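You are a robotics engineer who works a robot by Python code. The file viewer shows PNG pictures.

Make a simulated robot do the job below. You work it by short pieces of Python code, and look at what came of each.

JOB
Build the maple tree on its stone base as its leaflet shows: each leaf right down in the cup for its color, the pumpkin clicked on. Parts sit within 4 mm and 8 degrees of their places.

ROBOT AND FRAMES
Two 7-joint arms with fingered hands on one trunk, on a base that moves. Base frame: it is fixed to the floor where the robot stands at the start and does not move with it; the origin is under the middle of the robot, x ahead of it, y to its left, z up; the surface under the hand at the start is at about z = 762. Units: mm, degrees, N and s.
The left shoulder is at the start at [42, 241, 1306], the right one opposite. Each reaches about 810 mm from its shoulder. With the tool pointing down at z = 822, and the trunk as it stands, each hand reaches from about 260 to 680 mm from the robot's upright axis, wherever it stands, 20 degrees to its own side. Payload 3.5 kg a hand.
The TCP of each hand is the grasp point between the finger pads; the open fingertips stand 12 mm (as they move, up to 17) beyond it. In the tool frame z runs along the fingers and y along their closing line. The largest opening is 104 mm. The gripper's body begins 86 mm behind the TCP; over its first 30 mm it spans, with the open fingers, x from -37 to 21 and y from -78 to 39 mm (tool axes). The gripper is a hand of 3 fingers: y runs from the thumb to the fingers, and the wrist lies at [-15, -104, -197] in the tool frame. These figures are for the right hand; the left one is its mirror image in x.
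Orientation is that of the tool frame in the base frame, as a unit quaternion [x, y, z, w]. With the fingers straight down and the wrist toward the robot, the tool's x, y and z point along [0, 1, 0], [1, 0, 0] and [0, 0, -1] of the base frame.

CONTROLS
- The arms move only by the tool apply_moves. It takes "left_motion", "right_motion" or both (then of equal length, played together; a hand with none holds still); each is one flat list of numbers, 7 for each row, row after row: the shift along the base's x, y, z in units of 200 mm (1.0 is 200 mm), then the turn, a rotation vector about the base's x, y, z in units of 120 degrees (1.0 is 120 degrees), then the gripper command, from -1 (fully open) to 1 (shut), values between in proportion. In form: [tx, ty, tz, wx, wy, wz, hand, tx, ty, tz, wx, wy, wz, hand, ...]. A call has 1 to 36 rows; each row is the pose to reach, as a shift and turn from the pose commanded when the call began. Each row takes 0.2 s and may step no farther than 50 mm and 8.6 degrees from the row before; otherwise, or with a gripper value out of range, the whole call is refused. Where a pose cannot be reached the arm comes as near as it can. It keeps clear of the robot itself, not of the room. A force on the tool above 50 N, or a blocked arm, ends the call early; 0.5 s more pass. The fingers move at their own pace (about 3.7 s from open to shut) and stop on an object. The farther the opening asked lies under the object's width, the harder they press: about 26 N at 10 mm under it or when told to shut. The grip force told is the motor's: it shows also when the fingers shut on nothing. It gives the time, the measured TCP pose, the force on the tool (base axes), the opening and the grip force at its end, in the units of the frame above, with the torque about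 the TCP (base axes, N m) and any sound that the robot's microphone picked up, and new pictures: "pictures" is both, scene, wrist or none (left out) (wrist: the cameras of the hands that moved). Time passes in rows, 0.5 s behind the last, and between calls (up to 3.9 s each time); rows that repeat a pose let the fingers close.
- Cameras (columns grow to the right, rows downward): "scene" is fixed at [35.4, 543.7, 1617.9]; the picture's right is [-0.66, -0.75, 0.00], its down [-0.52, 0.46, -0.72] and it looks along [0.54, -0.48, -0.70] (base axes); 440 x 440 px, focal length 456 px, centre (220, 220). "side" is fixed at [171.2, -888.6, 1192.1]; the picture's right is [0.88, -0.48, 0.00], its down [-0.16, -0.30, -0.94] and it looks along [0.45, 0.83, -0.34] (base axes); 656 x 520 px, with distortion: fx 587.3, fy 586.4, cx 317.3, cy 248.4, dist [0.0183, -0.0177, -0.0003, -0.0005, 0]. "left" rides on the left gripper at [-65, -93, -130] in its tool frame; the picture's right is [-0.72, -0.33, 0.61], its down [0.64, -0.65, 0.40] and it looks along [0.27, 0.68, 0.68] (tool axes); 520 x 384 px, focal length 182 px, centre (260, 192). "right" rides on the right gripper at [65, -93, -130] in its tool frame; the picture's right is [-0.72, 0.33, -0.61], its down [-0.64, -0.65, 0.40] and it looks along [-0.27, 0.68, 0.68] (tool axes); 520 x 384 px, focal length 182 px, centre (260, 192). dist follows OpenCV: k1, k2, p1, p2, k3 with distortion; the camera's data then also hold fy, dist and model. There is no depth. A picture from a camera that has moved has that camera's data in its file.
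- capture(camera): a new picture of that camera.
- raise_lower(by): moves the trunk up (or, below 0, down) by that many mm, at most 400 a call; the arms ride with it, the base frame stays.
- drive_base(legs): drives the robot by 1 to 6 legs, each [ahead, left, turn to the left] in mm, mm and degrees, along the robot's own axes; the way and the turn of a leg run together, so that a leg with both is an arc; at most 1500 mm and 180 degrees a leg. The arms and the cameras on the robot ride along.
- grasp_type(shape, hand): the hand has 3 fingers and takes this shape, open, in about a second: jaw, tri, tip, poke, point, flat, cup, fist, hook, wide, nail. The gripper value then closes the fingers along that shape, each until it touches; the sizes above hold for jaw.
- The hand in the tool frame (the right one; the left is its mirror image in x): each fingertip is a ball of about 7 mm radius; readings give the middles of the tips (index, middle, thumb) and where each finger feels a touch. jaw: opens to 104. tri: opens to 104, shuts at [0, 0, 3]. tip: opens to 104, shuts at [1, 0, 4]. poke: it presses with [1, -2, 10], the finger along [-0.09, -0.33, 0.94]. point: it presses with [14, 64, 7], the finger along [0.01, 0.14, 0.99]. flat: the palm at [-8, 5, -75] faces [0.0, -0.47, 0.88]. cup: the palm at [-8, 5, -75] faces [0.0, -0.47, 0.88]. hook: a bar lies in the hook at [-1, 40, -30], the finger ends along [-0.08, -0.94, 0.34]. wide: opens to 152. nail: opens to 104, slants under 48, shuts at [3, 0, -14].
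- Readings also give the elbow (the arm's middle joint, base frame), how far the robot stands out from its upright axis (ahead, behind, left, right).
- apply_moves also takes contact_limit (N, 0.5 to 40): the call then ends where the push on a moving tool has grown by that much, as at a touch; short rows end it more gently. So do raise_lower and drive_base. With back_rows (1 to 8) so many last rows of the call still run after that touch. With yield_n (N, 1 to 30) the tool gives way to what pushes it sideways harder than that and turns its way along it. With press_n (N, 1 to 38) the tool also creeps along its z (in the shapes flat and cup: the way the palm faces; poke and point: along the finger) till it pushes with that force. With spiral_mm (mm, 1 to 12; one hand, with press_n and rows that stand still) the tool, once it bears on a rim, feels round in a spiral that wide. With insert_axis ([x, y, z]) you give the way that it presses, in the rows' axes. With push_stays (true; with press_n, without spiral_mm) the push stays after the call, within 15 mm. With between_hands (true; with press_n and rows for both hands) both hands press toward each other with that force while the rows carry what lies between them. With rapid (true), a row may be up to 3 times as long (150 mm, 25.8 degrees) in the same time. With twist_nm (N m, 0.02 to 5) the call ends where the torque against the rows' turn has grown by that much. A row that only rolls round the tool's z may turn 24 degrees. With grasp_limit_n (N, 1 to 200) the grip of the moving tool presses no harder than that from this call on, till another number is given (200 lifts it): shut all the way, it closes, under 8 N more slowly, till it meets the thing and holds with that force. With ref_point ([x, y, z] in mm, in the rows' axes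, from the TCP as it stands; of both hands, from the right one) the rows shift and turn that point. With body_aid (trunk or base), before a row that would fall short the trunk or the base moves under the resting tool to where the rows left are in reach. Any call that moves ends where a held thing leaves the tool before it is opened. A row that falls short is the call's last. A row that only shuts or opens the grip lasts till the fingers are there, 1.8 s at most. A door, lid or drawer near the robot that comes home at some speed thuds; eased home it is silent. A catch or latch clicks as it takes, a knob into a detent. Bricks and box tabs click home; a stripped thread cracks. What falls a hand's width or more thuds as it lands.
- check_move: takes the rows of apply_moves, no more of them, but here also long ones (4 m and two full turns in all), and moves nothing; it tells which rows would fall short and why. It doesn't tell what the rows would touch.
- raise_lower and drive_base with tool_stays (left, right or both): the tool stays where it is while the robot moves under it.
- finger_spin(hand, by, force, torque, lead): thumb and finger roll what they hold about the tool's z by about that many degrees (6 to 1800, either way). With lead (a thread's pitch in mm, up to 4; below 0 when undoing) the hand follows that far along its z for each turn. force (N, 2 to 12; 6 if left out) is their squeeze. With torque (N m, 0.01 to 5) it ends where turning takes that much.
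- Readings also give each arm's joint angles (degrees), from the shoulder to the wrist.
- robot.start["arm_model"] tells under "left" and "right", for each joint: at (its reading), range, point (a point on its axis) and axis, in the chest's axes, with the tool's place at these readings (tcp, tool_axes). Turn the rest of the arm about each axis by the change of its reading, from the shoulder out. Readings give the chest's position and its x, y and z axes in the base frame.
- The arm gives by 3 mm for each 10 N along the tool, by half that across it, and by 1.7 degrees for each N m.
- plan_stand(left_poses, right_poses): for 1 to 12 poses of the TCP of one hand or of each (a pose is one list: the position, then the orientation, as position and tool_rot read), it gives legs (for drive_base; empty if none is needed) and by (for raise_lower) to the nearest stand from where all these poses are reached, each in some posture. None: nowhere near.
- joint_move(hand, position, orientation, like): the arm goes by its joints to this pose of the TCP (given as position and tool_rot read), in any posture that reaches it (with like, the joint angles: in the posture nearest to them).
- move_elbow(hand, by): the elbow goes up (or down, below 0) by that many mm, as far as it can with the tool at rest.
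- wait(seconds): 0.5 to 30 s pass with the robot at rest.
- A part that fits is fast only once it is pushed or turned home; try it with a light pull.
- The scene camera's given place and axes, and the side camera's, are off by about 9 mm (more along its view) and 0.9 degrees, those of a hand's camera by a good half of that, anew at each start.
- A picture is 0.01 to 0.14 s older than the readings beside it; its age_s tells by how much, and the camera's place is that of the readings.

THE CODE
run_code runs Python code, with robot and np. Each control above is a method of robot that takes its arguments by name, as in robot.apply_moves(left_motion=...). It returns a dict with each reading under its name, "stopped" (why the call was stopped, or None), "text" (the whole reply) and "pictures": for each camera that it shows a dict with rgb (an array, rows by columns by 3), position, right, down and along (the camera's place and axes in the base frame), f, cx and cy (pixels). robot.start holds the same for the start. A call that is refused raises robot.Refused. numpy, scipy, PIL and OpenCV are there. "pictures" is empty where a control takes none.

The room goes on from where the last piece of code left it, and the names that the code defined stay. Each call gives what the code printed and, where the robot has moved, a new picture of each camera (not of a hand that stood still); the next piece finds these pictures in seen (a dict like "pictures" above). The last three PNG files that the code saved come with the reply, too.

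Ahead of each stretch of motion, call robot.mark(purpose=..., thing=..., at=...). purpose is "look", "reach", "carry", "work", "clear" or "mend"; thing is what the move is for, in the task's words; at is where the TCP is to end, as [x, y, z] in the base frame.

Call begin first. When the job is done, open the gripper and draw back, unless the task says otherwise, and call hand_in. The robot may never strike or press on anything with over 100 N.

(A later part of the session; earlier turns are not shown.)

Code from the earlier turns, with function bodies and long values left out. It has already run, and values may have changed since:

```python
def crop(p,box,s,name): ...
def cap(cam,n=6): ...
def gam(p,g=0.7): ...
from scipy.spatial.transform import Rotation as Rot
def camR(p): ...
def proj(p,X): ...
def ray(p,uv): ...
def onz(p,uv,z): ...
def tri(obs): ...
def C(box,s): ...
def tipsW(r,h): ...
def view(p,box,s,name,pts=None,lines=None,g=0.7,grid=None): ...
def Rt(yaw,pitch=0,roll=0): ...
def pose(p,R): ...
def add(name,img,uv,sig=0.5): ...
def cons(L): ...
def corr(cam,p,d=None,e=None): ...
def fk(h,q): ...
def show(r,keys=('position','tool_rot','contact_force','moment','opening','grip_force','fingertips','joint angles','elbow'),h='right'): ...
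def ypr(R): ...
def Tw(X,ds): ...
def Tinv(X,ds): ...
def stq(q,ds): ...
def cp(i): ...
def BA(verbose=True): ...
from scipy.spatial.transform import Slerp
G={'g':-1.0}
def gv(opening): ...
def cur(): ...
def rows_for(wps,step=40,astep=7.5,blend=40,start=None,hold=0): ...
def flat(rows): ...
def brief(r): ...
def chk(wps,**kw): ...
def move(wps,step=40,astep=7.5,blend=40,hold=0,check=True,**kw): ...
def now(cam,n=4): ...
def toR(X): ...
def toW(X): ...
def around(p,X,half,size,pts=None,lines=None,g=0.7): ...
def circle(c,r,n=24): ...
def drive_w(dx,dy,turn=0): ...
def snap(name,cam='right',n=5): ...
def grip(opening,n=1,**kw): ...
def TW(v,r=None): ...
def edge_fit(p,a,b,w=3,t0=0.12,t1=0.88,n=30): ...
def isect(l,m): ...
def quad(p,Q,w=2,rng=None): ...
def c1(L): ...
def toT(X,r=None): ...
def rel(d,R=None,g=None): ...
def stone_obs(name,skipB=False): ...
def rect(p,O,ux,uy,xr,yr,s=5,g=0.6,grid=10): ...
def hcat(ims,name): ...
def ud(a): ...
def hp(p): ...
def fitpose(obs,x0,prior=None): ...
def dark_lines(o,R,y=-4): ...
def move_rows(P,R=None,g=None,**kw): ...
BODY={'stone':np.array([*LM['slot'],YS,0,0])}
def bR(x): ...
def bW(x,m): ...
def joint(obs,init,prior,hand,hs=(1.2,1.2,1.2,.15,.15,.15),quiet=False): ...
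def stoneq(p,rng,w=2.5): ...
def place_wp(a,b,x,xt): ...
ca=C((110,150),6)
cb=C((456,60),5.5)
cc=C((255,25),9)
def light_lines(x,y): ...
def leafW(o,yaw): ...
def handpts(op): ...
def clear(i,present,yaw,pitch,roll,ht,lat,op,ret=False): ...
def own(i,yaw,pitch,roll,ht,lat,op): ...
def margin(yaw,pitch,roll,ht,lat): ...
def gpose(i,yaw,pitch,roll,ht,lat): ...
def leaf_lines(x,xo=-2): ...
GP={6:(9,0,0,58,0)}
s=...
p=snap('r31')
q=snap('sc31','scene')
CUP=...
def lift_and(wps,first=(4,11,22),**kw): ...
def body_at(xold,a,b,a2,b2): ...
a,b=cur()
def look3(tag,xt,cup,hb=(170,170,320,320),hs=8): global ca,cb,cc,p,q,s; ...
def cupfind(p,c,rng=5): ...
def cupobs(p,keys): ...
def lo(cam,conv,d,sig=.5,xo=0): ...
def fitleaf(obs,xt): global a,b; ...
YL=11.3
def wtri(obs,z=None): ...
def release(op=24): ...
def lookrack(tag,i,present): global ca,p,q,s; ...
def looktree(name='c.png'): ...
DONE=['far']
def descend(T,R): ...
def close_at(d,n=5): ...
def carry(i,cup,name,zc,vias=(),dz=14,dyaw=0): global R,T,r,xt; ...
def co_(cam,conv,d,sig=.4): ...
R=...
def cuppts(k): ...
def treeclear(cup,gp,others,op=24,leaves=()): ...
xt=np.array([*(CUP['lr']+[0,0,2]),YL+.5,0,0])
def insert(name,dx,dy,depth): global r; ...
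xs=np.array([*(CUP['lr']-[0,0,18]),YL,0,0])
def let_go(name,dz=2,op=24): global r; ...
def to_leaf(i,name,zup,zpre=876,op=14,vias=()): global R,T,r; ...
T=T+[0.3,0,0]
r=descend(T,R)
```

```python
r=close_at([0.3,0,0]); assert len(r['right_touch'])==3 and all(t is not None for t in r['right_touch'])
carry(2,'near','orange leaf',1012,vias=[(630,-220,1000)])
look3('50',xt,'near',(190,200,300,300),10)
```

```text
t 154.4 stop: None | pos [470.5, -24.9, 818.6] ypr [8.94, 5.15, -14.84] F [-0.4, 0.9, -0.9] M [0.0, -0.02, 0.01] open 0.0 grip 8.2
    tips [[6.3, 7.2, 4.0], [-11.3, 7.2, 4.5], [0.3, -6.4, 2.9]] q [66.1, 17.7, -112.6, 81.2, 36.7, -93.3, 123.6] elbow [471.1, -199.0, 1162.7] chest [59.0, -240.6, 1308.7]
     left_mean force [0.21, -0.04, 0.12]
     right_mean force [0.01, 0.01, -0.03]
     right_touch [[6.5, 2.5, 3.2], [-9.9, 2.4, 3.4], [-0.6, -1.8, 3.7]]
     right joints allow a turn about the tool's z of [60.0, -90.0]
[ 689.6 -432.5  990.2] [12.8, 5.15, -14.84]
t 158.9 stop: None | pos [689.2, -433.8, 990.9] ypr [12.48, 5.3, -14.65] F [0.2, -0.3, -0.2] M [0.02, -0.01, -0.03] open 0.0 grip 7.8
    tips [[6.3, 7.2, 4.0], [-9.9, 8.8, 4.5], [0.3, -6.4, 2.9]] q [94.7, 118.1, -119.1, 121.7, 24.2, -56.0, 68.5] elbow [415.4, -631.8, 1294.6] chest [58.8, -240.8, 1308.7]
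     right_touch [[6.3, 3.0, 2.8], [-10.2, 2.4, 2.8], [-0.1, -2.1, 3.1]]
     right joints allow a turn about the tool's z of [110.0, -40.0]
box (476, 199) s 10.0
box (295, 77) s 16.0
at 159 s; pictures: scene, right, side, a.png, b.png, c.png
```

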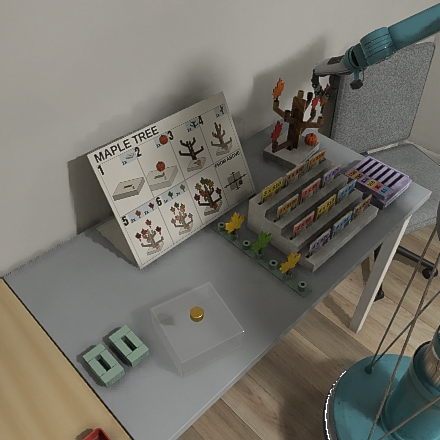

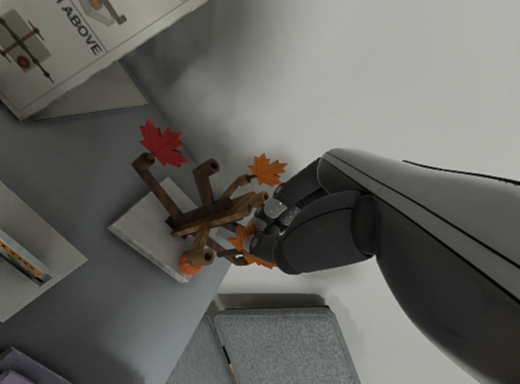

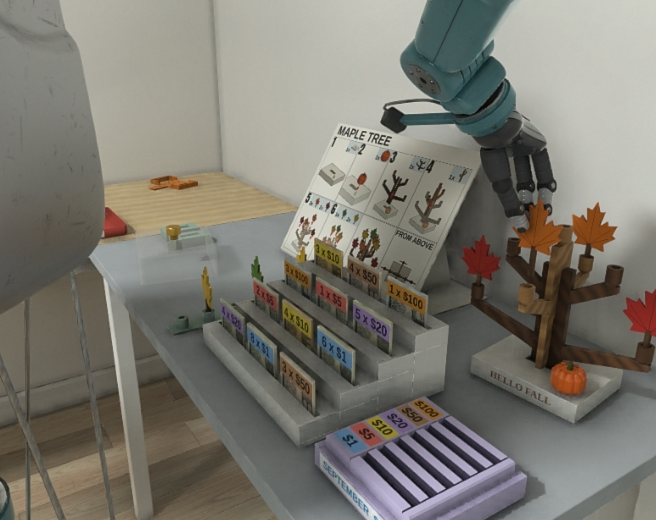

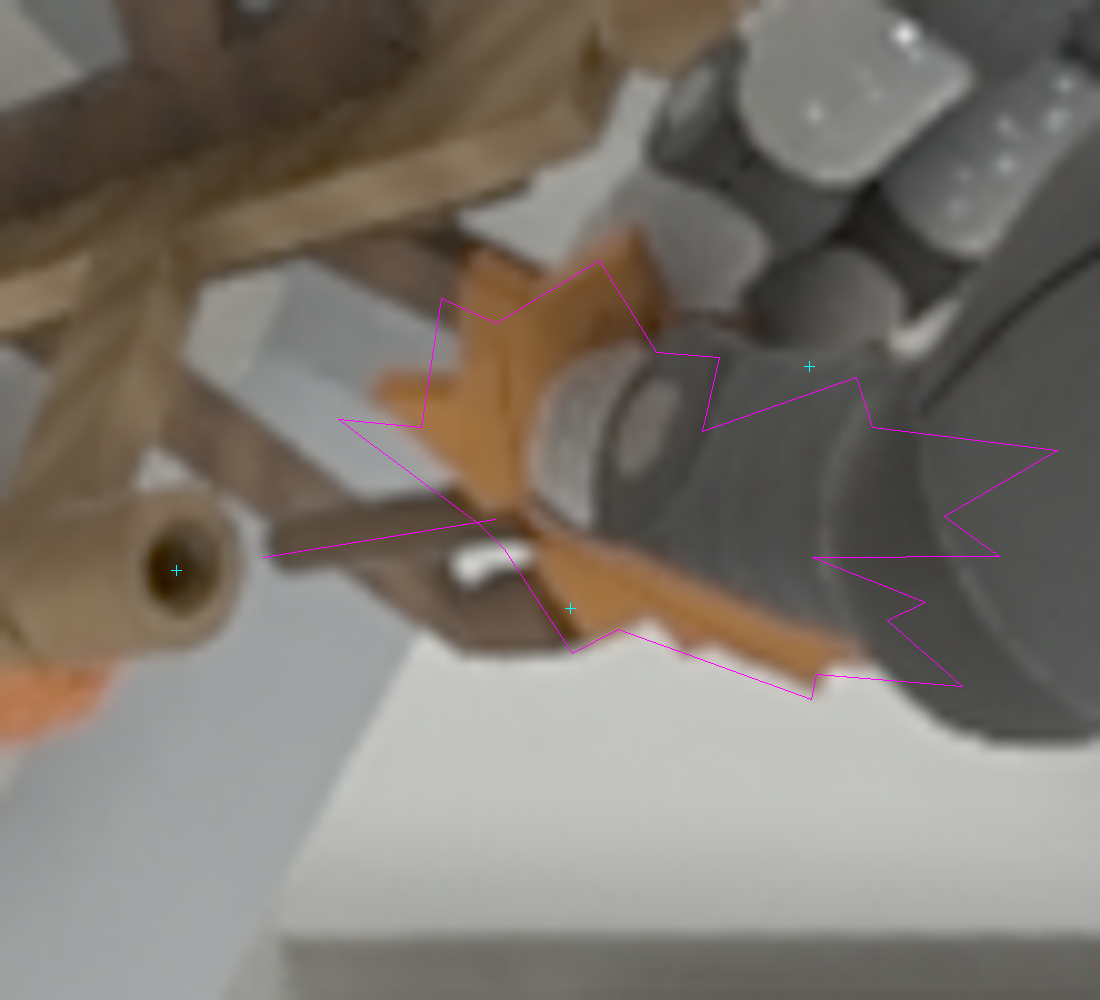

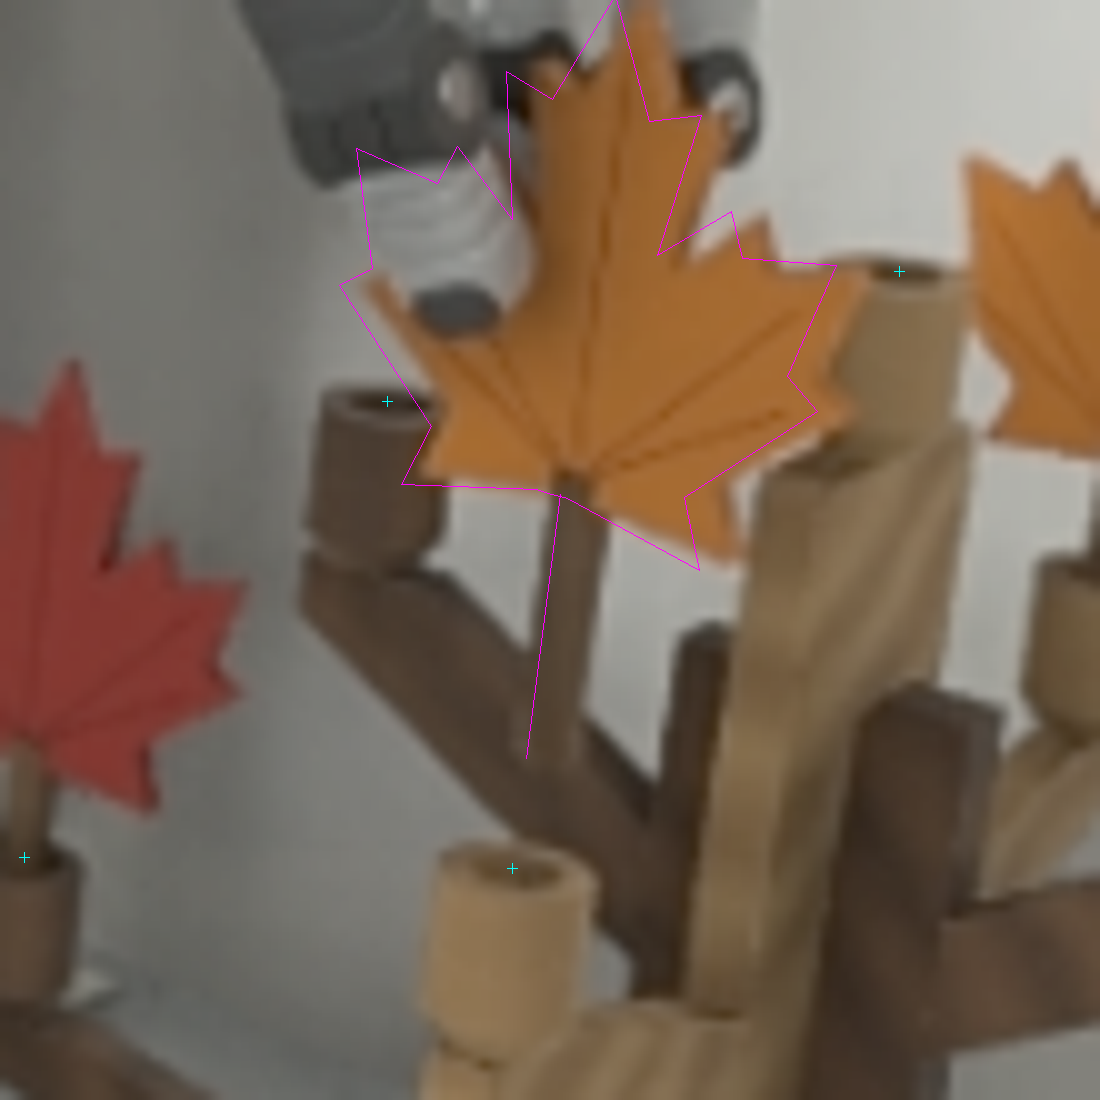

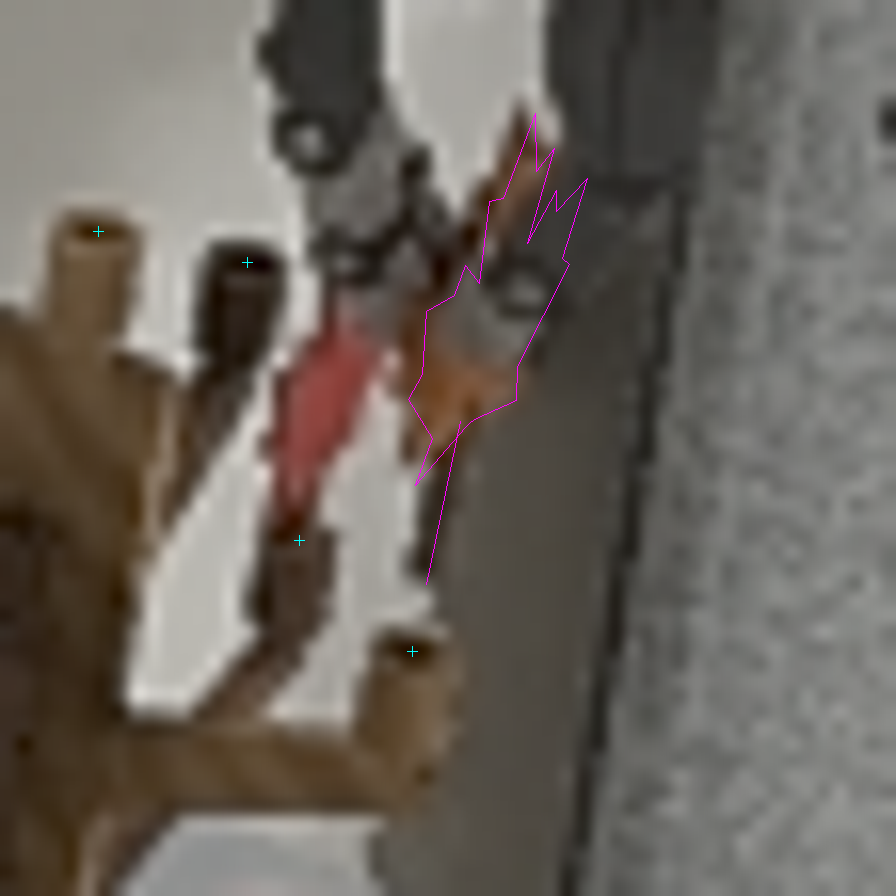

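```python
obs=lo('h',ca,dict(lA=(634,222),lB=(472,250),lC=(368,382),rB=(820,692),rC=(592,642)),.5,-.5)+lo('h',ca,dict(foot=(283,549)),.6)
obs+=lo(s,cb,dict(lB=(358,283),lC=(415,478),rA=(872,270),rB=(852,414),rC=(738,570)),.5,-.5)+lo(s,cb,dict(foot=(548,760)),.7)
obs+=lo(q,cc,dict(foot=(421,574),top=(523,95)),.7)
obs+=cupobs(p,['near','hl','top'])+co_(s,cb,dict(near=(514,870),hl=(388,402),top=(898,270)))+co_(q,cc,dict(top=(98,230),near=(413,649)),.5)
h=fitleaf(obs,xt); print(CUP['near'])
assert np.linalg.norm(BODY['leaf'][:3]-xt[:3])<7 and abs(BODY['leaf'][3]-YL)<6
xt=np.array([*(CUP['near']+[0,0,2]),YL,0,0]); w=place_wp(a,b,BODY['leaf'],xt); print(w[0],ypr(w[1]))
r=move([w],step=7,blend=1)
look3('51',xt,'near',(190,200,300,300),10)
```

```text
near [0.45, 0.6, -0.4]; hl [0.45, 0.4, 0.4]; top [0.29, -0.6, -0.4]; 
res [-0.5, 0.2, 0.7, 2.4, 0.2, 1.4, 1.0, -1.8, -0.4, -1.4, -1.0, -0.4, 3.4, -0.5, 3.7, 0.5, -1.7, -0.7, -1.8, -0.4, -2.6, 0.1, -0.4, -0.1, 0.3, 0.6, -0.4, 0.6, -0.7, 0.1, -0.1, -0.4, 1.1, -0.3, 0.4, -0.2, 0.1, 0.1, -0.2, 0.4, -0.1, 0.3, 0.1, 0.3]
hand d [0.07, 1.16, -0.11, -0.17, 0.05, 0.03]
dark [765.01, -430.82, 757.43, -78.85, 0.18, 0.31] sd [0.39, 0.37, 0.33, 0.48, 0.18, 0.3]
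light [764.4, -430.37, 777.43, -167.19, -0.09, -0.17] sd [0.53, 0.56, 0.29, 0.38, 0.21, 0.2]
leaf [693.31, -448.24, 926.04, 9.04, 0.39, 0.21] sd [0.51, 0.41, 0.28, 0.52, 0.45, 0.29]
hand [ 690.3 -434.2  988.1] [12.59, 5.33, -14.51]
[ 691.5 -447.3  912. ]
[ 686.4 -432.9  978.8] [14.76, 5.67, -14.88]
t 160.0 stop: None | pos [687.8, -432.5, 976.7] ypr [14.53, 5.64, -15.15] F [0.1, 0.1, 0.3] M [-0.02, 0.0, 0.01] open 0.0 grip 8.1
    tips [[6.3, 7.2, 4.0], [-10.7, 6.3, 3.6], [0.0, -7.2, 3.1]] q [94.7, 117.6, -122.1, 121.2, 20.6, -53.8, 70.2] elbow [416.5, -631.6, 1289.3] chest [59.0, -240.6, 1308.7]
     right_touch [[6.2, 1.8, 2.7], [-9.4, 2.4, 3.0], [0.5, -2.2, 4.0]]
     right joints allow a turn about the tool's z of [110.0, -40.0]
box (476, 199) s 10.0
box (295, 77) s 16.0
at 160 s; pictures: scene, right, side, a.png, b.png, c.png
```

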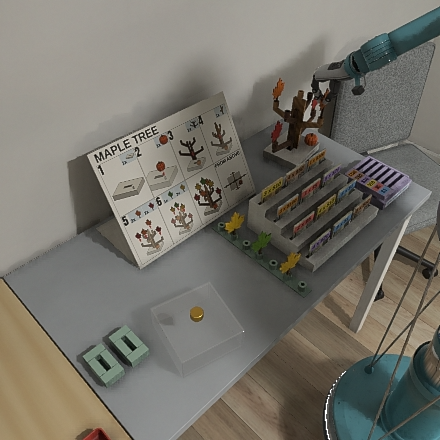

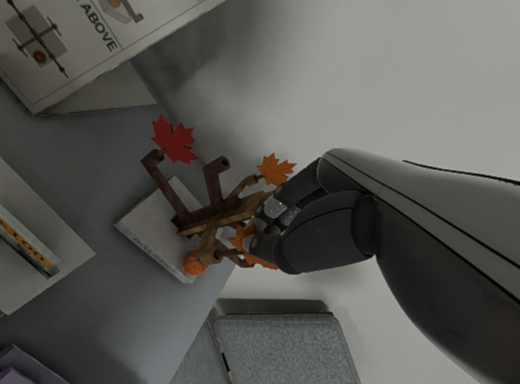

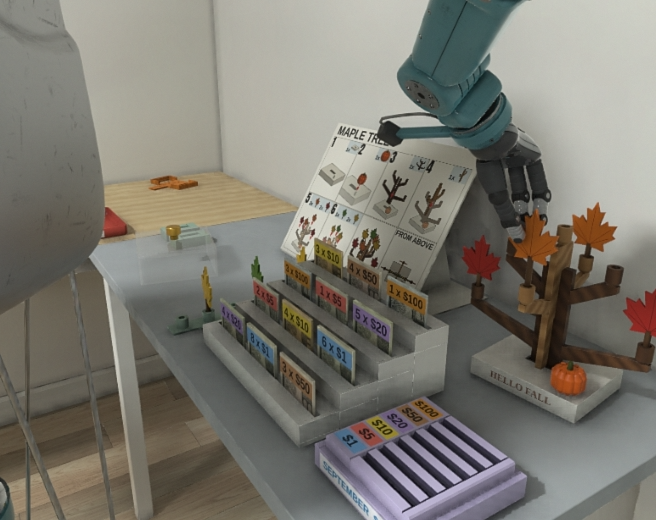

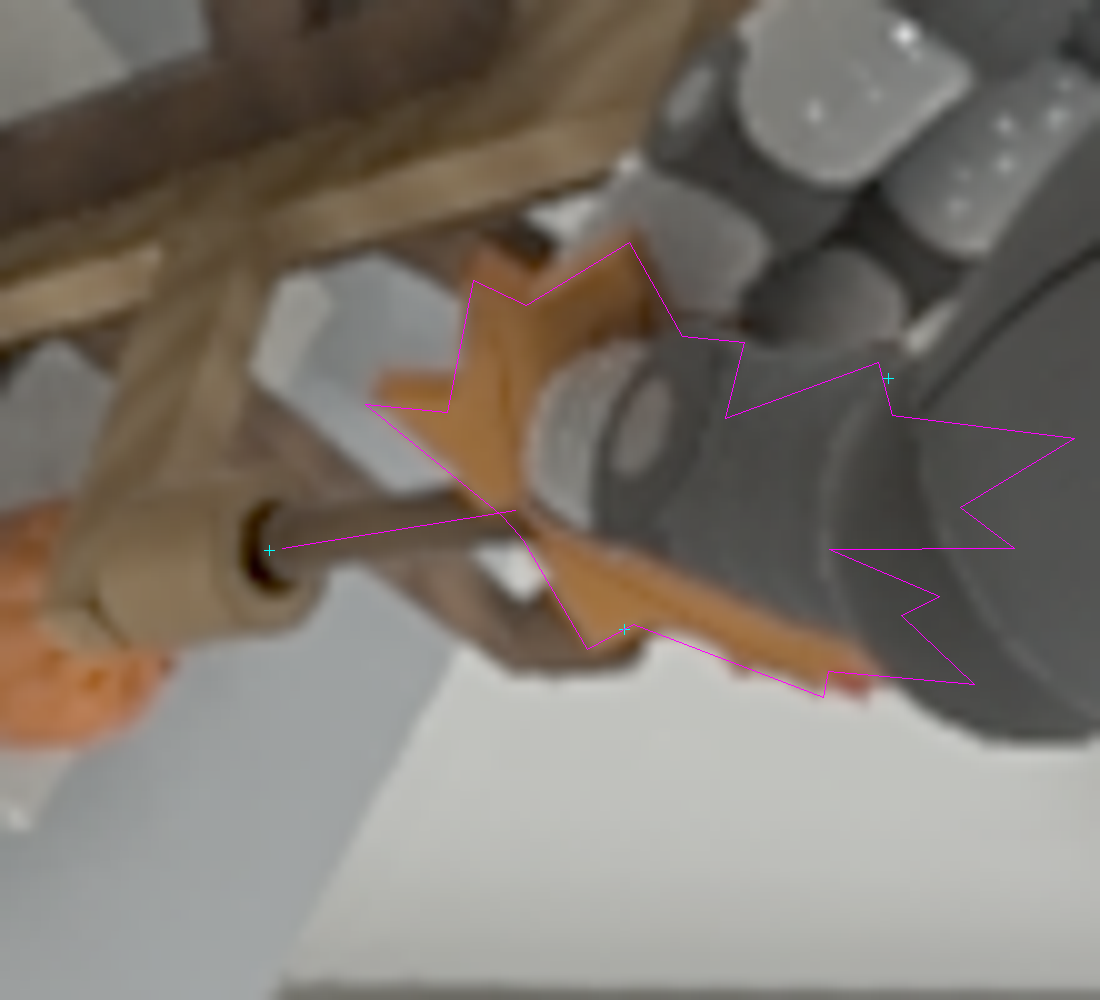

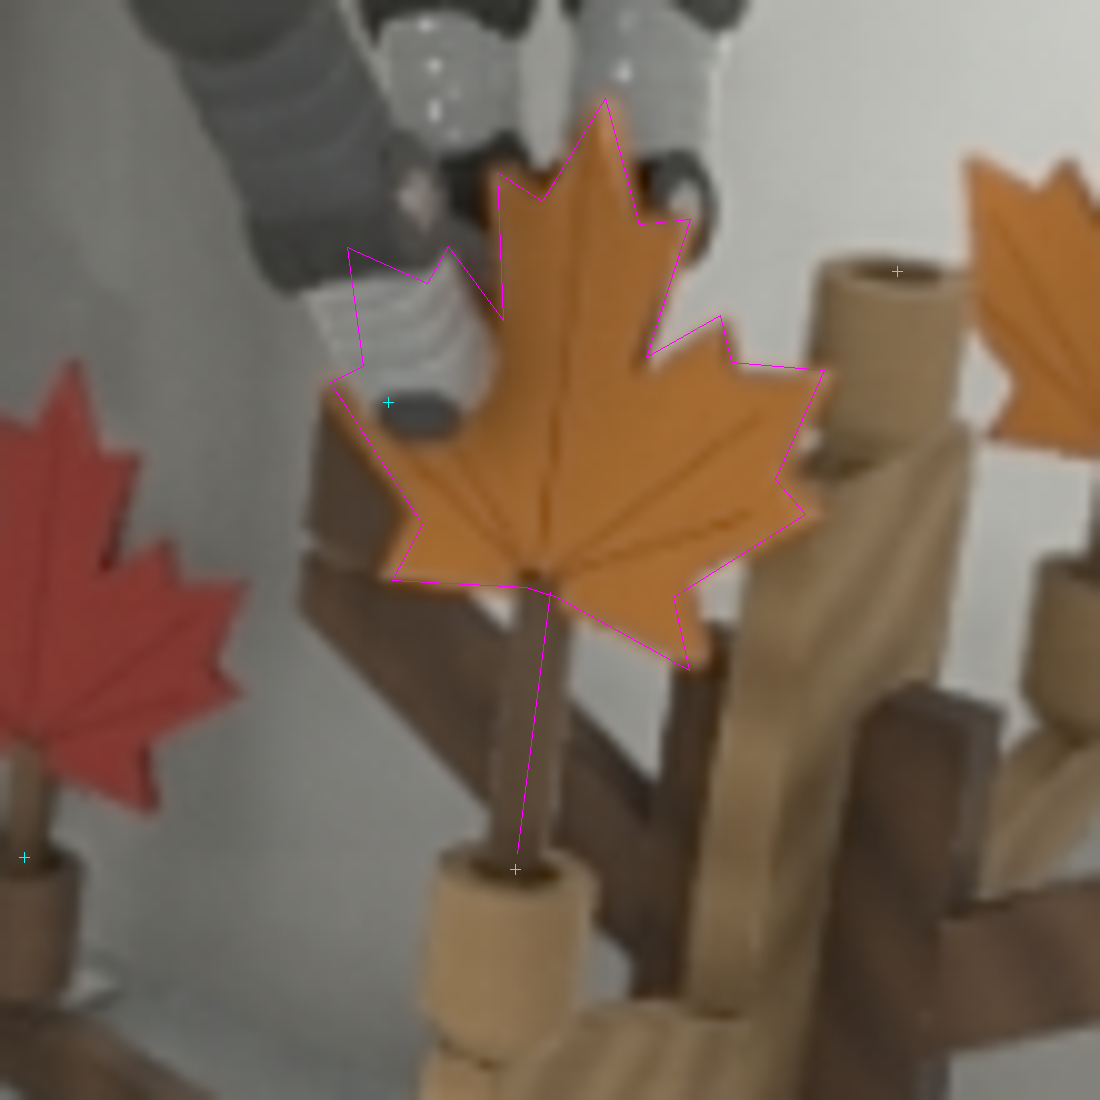

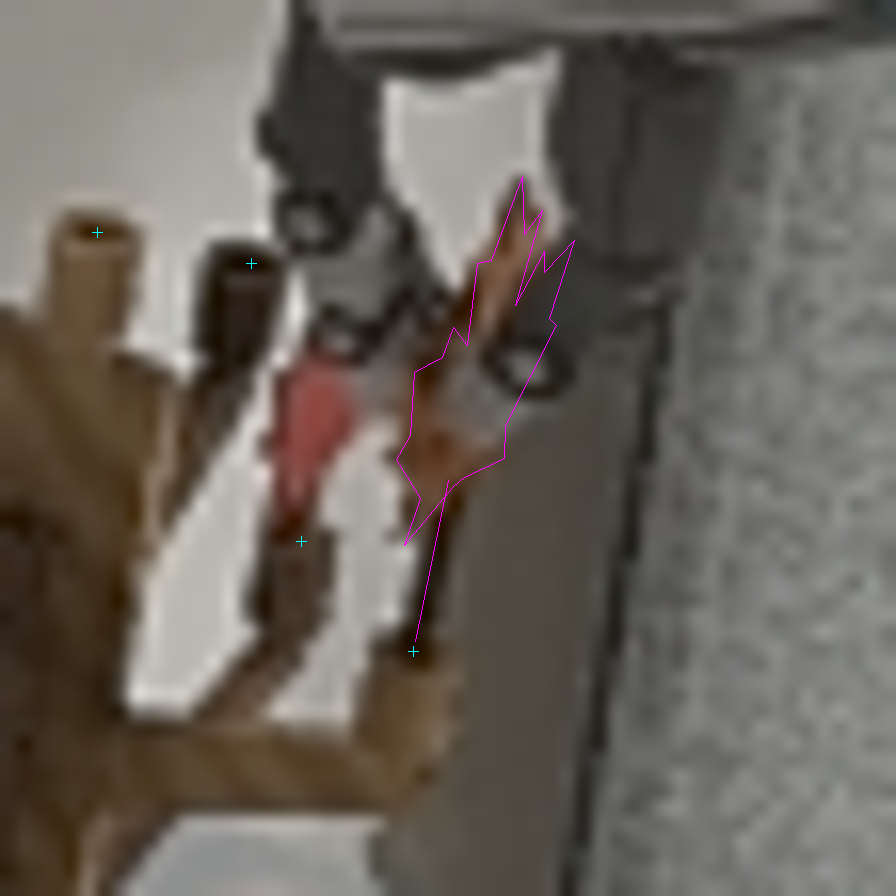

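```python
insert('orange leaf',-0.2,0.1,20)
xs=np.array([*(CUP['near']-[0,0,18]),YL,0,0]); look3('52',xs,'near',(190,200,300,300),10)
```

```text
t 161.9 stop: None | pos [687.5, -431.1, 959.2] ypr [14.53, 5.64, -15.15] F [-0.1, -0.6, 0.1] M [-0.03, 0.02, -0.01] open 0.0 grip 7.9
    tips [[6.3, 7.2, 4.0], [-10.7, 6.3, 3.6], [0.0, -7.2, 3.1]] q [95.7, 115.6, -126.7, 119.2, 16.9, -52.6, 74.4] elbow [423.3, -623.6, 1287.2] chest [59.0, -240.6, 1308.7]
     right_touch [[6.3, 2.7, 3.2], [-9.9, 1.9, 2.9], [1.6, -1.7, 3.4]]
     right joints allow a turn about the tool's z of [110.0, -40.0]
box (476, 199) s 10.0
box (295, 77) s 16.0
at 162 s; pictures: scene, right, side, a.png, b.png, c.png
```

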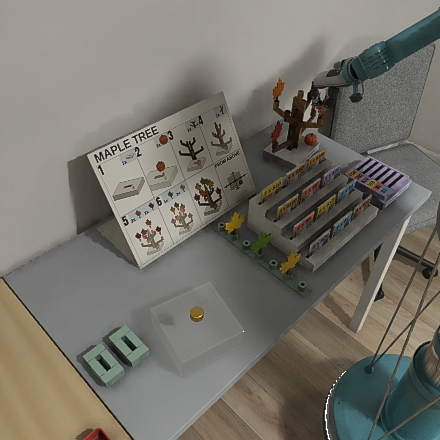

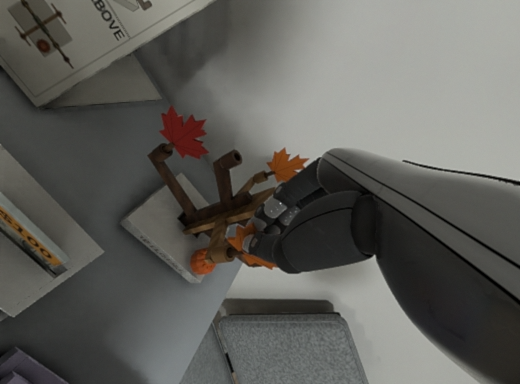

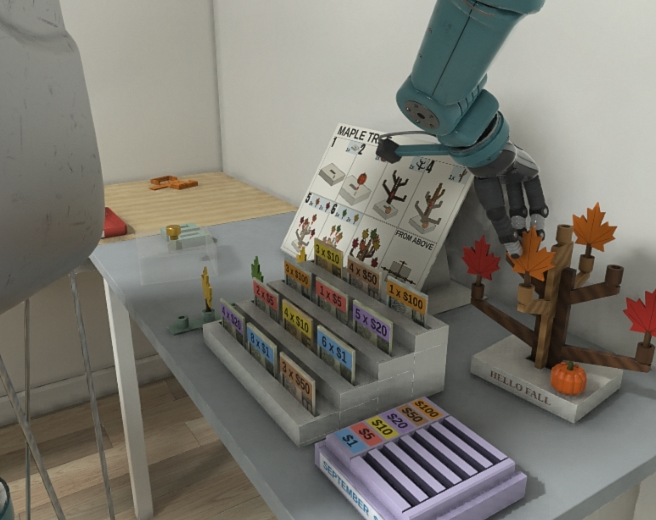

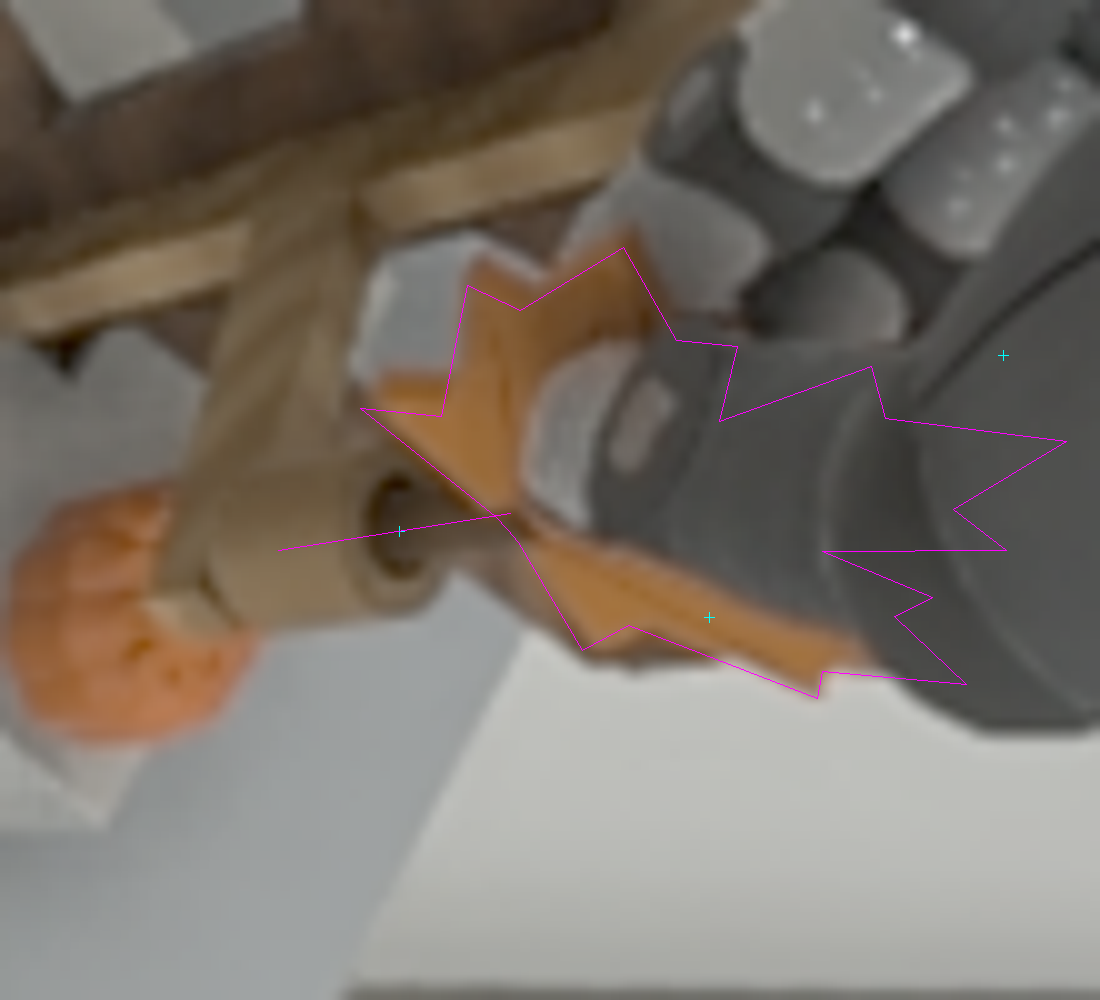

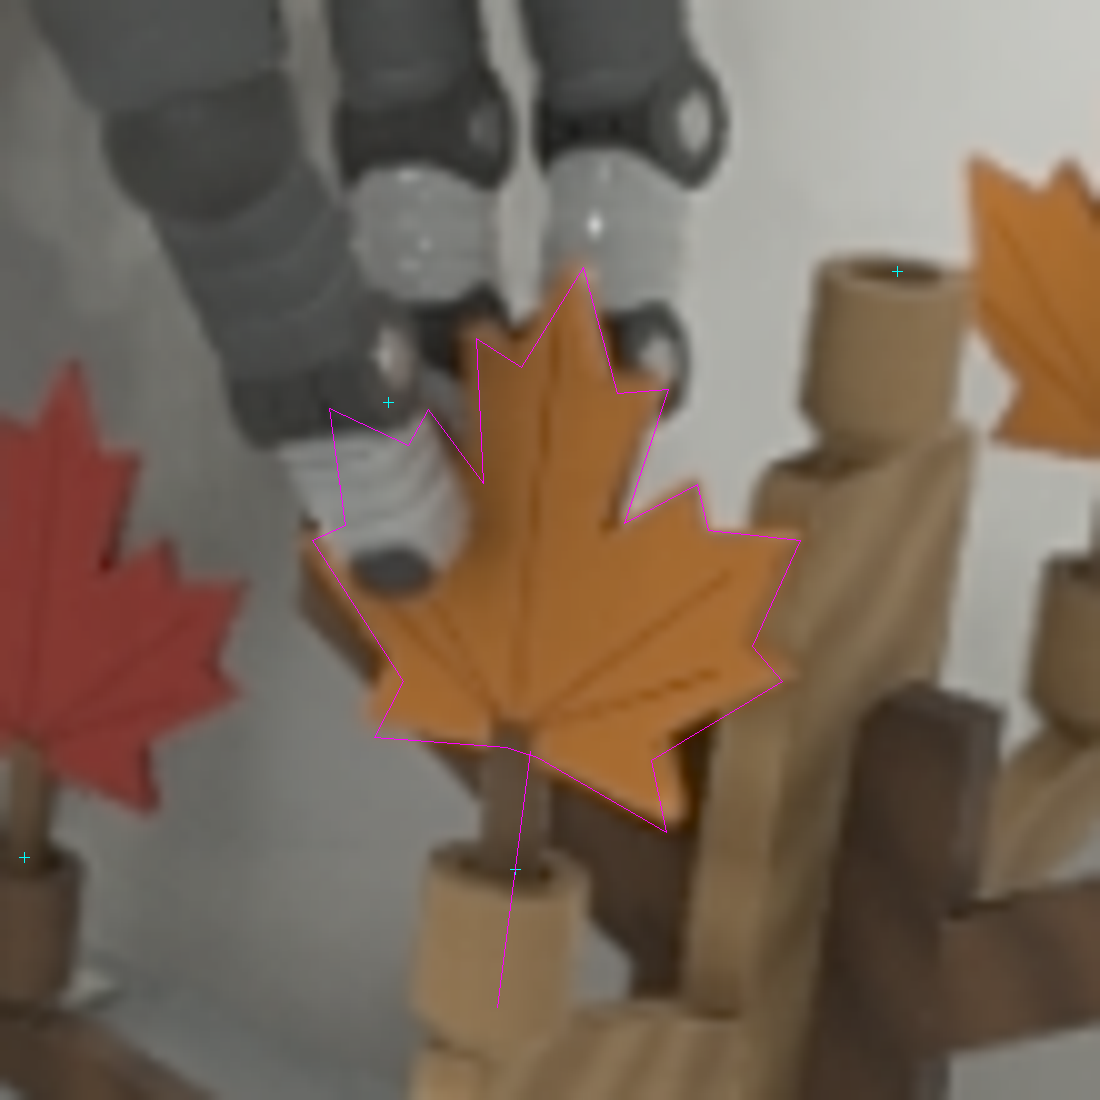

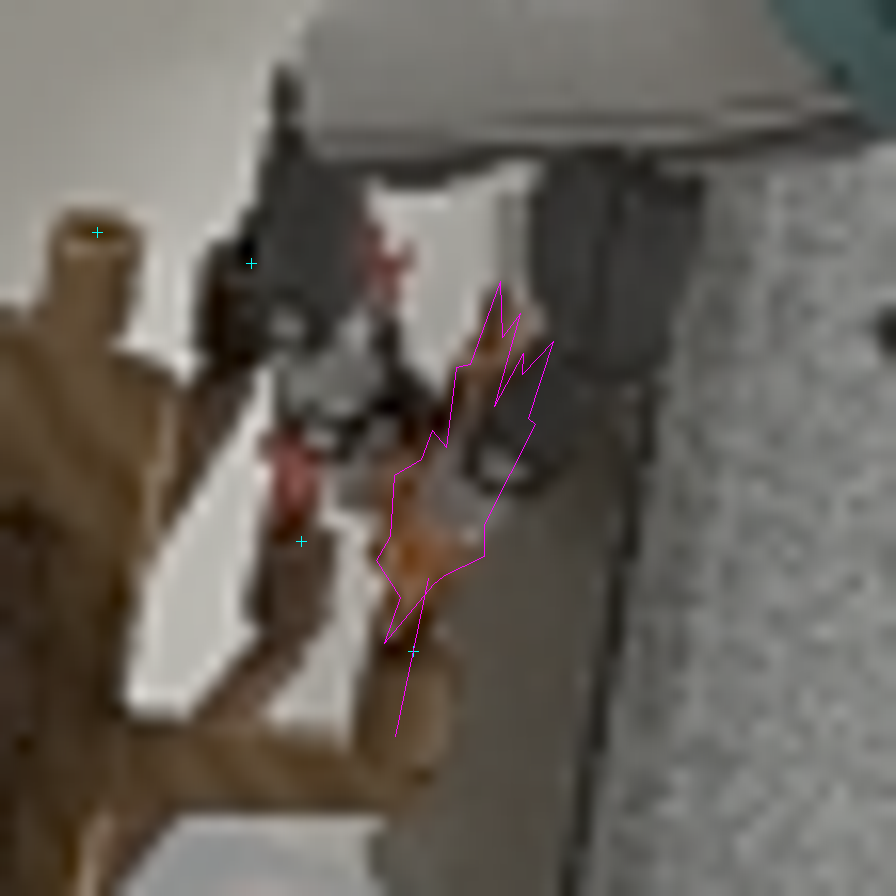

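```python
a0,_=cur(); robot.mark(purpose='clear',thing='orange leaf',at=[float(x) for x in a0])
r=release(24); assert r['right_opening']>17
DONE.append('near'); GP[1]=(-5,5,-4,58,1); print(margin(*GP[1]),own(1,*GP[1],20))
to_leaf(1,'yellow leaf',1028,op=20,vias=[(620,-230,1000)])
print(T,ypr(R))
lookrack('53',1,[1,3,5]); looktree()
```

```text
t 163.3 stop: None | pos [687.4, -431.0, 959.3] ypr [14.53, 5.64, -15.15] F [-0.3, -0.2, 0.7] M [0.02, -0.03, -0.01] open 21.4 grip 0.0
    tips [[6.1, 19.4, 4.5], [-10.9, 19.2, 2.8], [-0.1, -19.8, 3.8]] q [95.7, 115.6, -126.7, 119.2, 16.9, -52.6, 74.3] elbow [423.3, -623.6, 1287.2] chest [59.0, -240.6, 1308.7]
     left_mean force [0.12, -0.02, 0.0]
     right_mean force [0.28, -0.15, -0.03]
     right joints allow a turn about the tool's z of [110.0, -40.0]
5.995397665237128 8.572596232073376
t 166.9 stop: None | pos [426.0, -38.9, 874.0] ypr [-4.78, 4.87, -4.02] F [0.2, 0.0, 0.0] M [0.0, 0.01, -0.01] open 19.6 grip 0.1
    tips [[5.8, 16.8, 4.2], [-11.0, 16.7, 3.9], [0.9, -18.0, 2.3]] q [73.8, 19.3, -115.0, 99.6, 45.9, -102.1, 149.7] elbow [487.7, -196.6, 1196.3] chest [58.9, -240.5, 1308.0]
     right joints allow a turn about the tool's z of [40.0, -120.0]
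[427.4 -38.6 815.9] [-5.0, 5.0, -4.0]
box (250, 218) s 8.0
box (155, 229) s 6.4
at 167 s; pictures: scene, right, side, a.png, b.png, c.png
```

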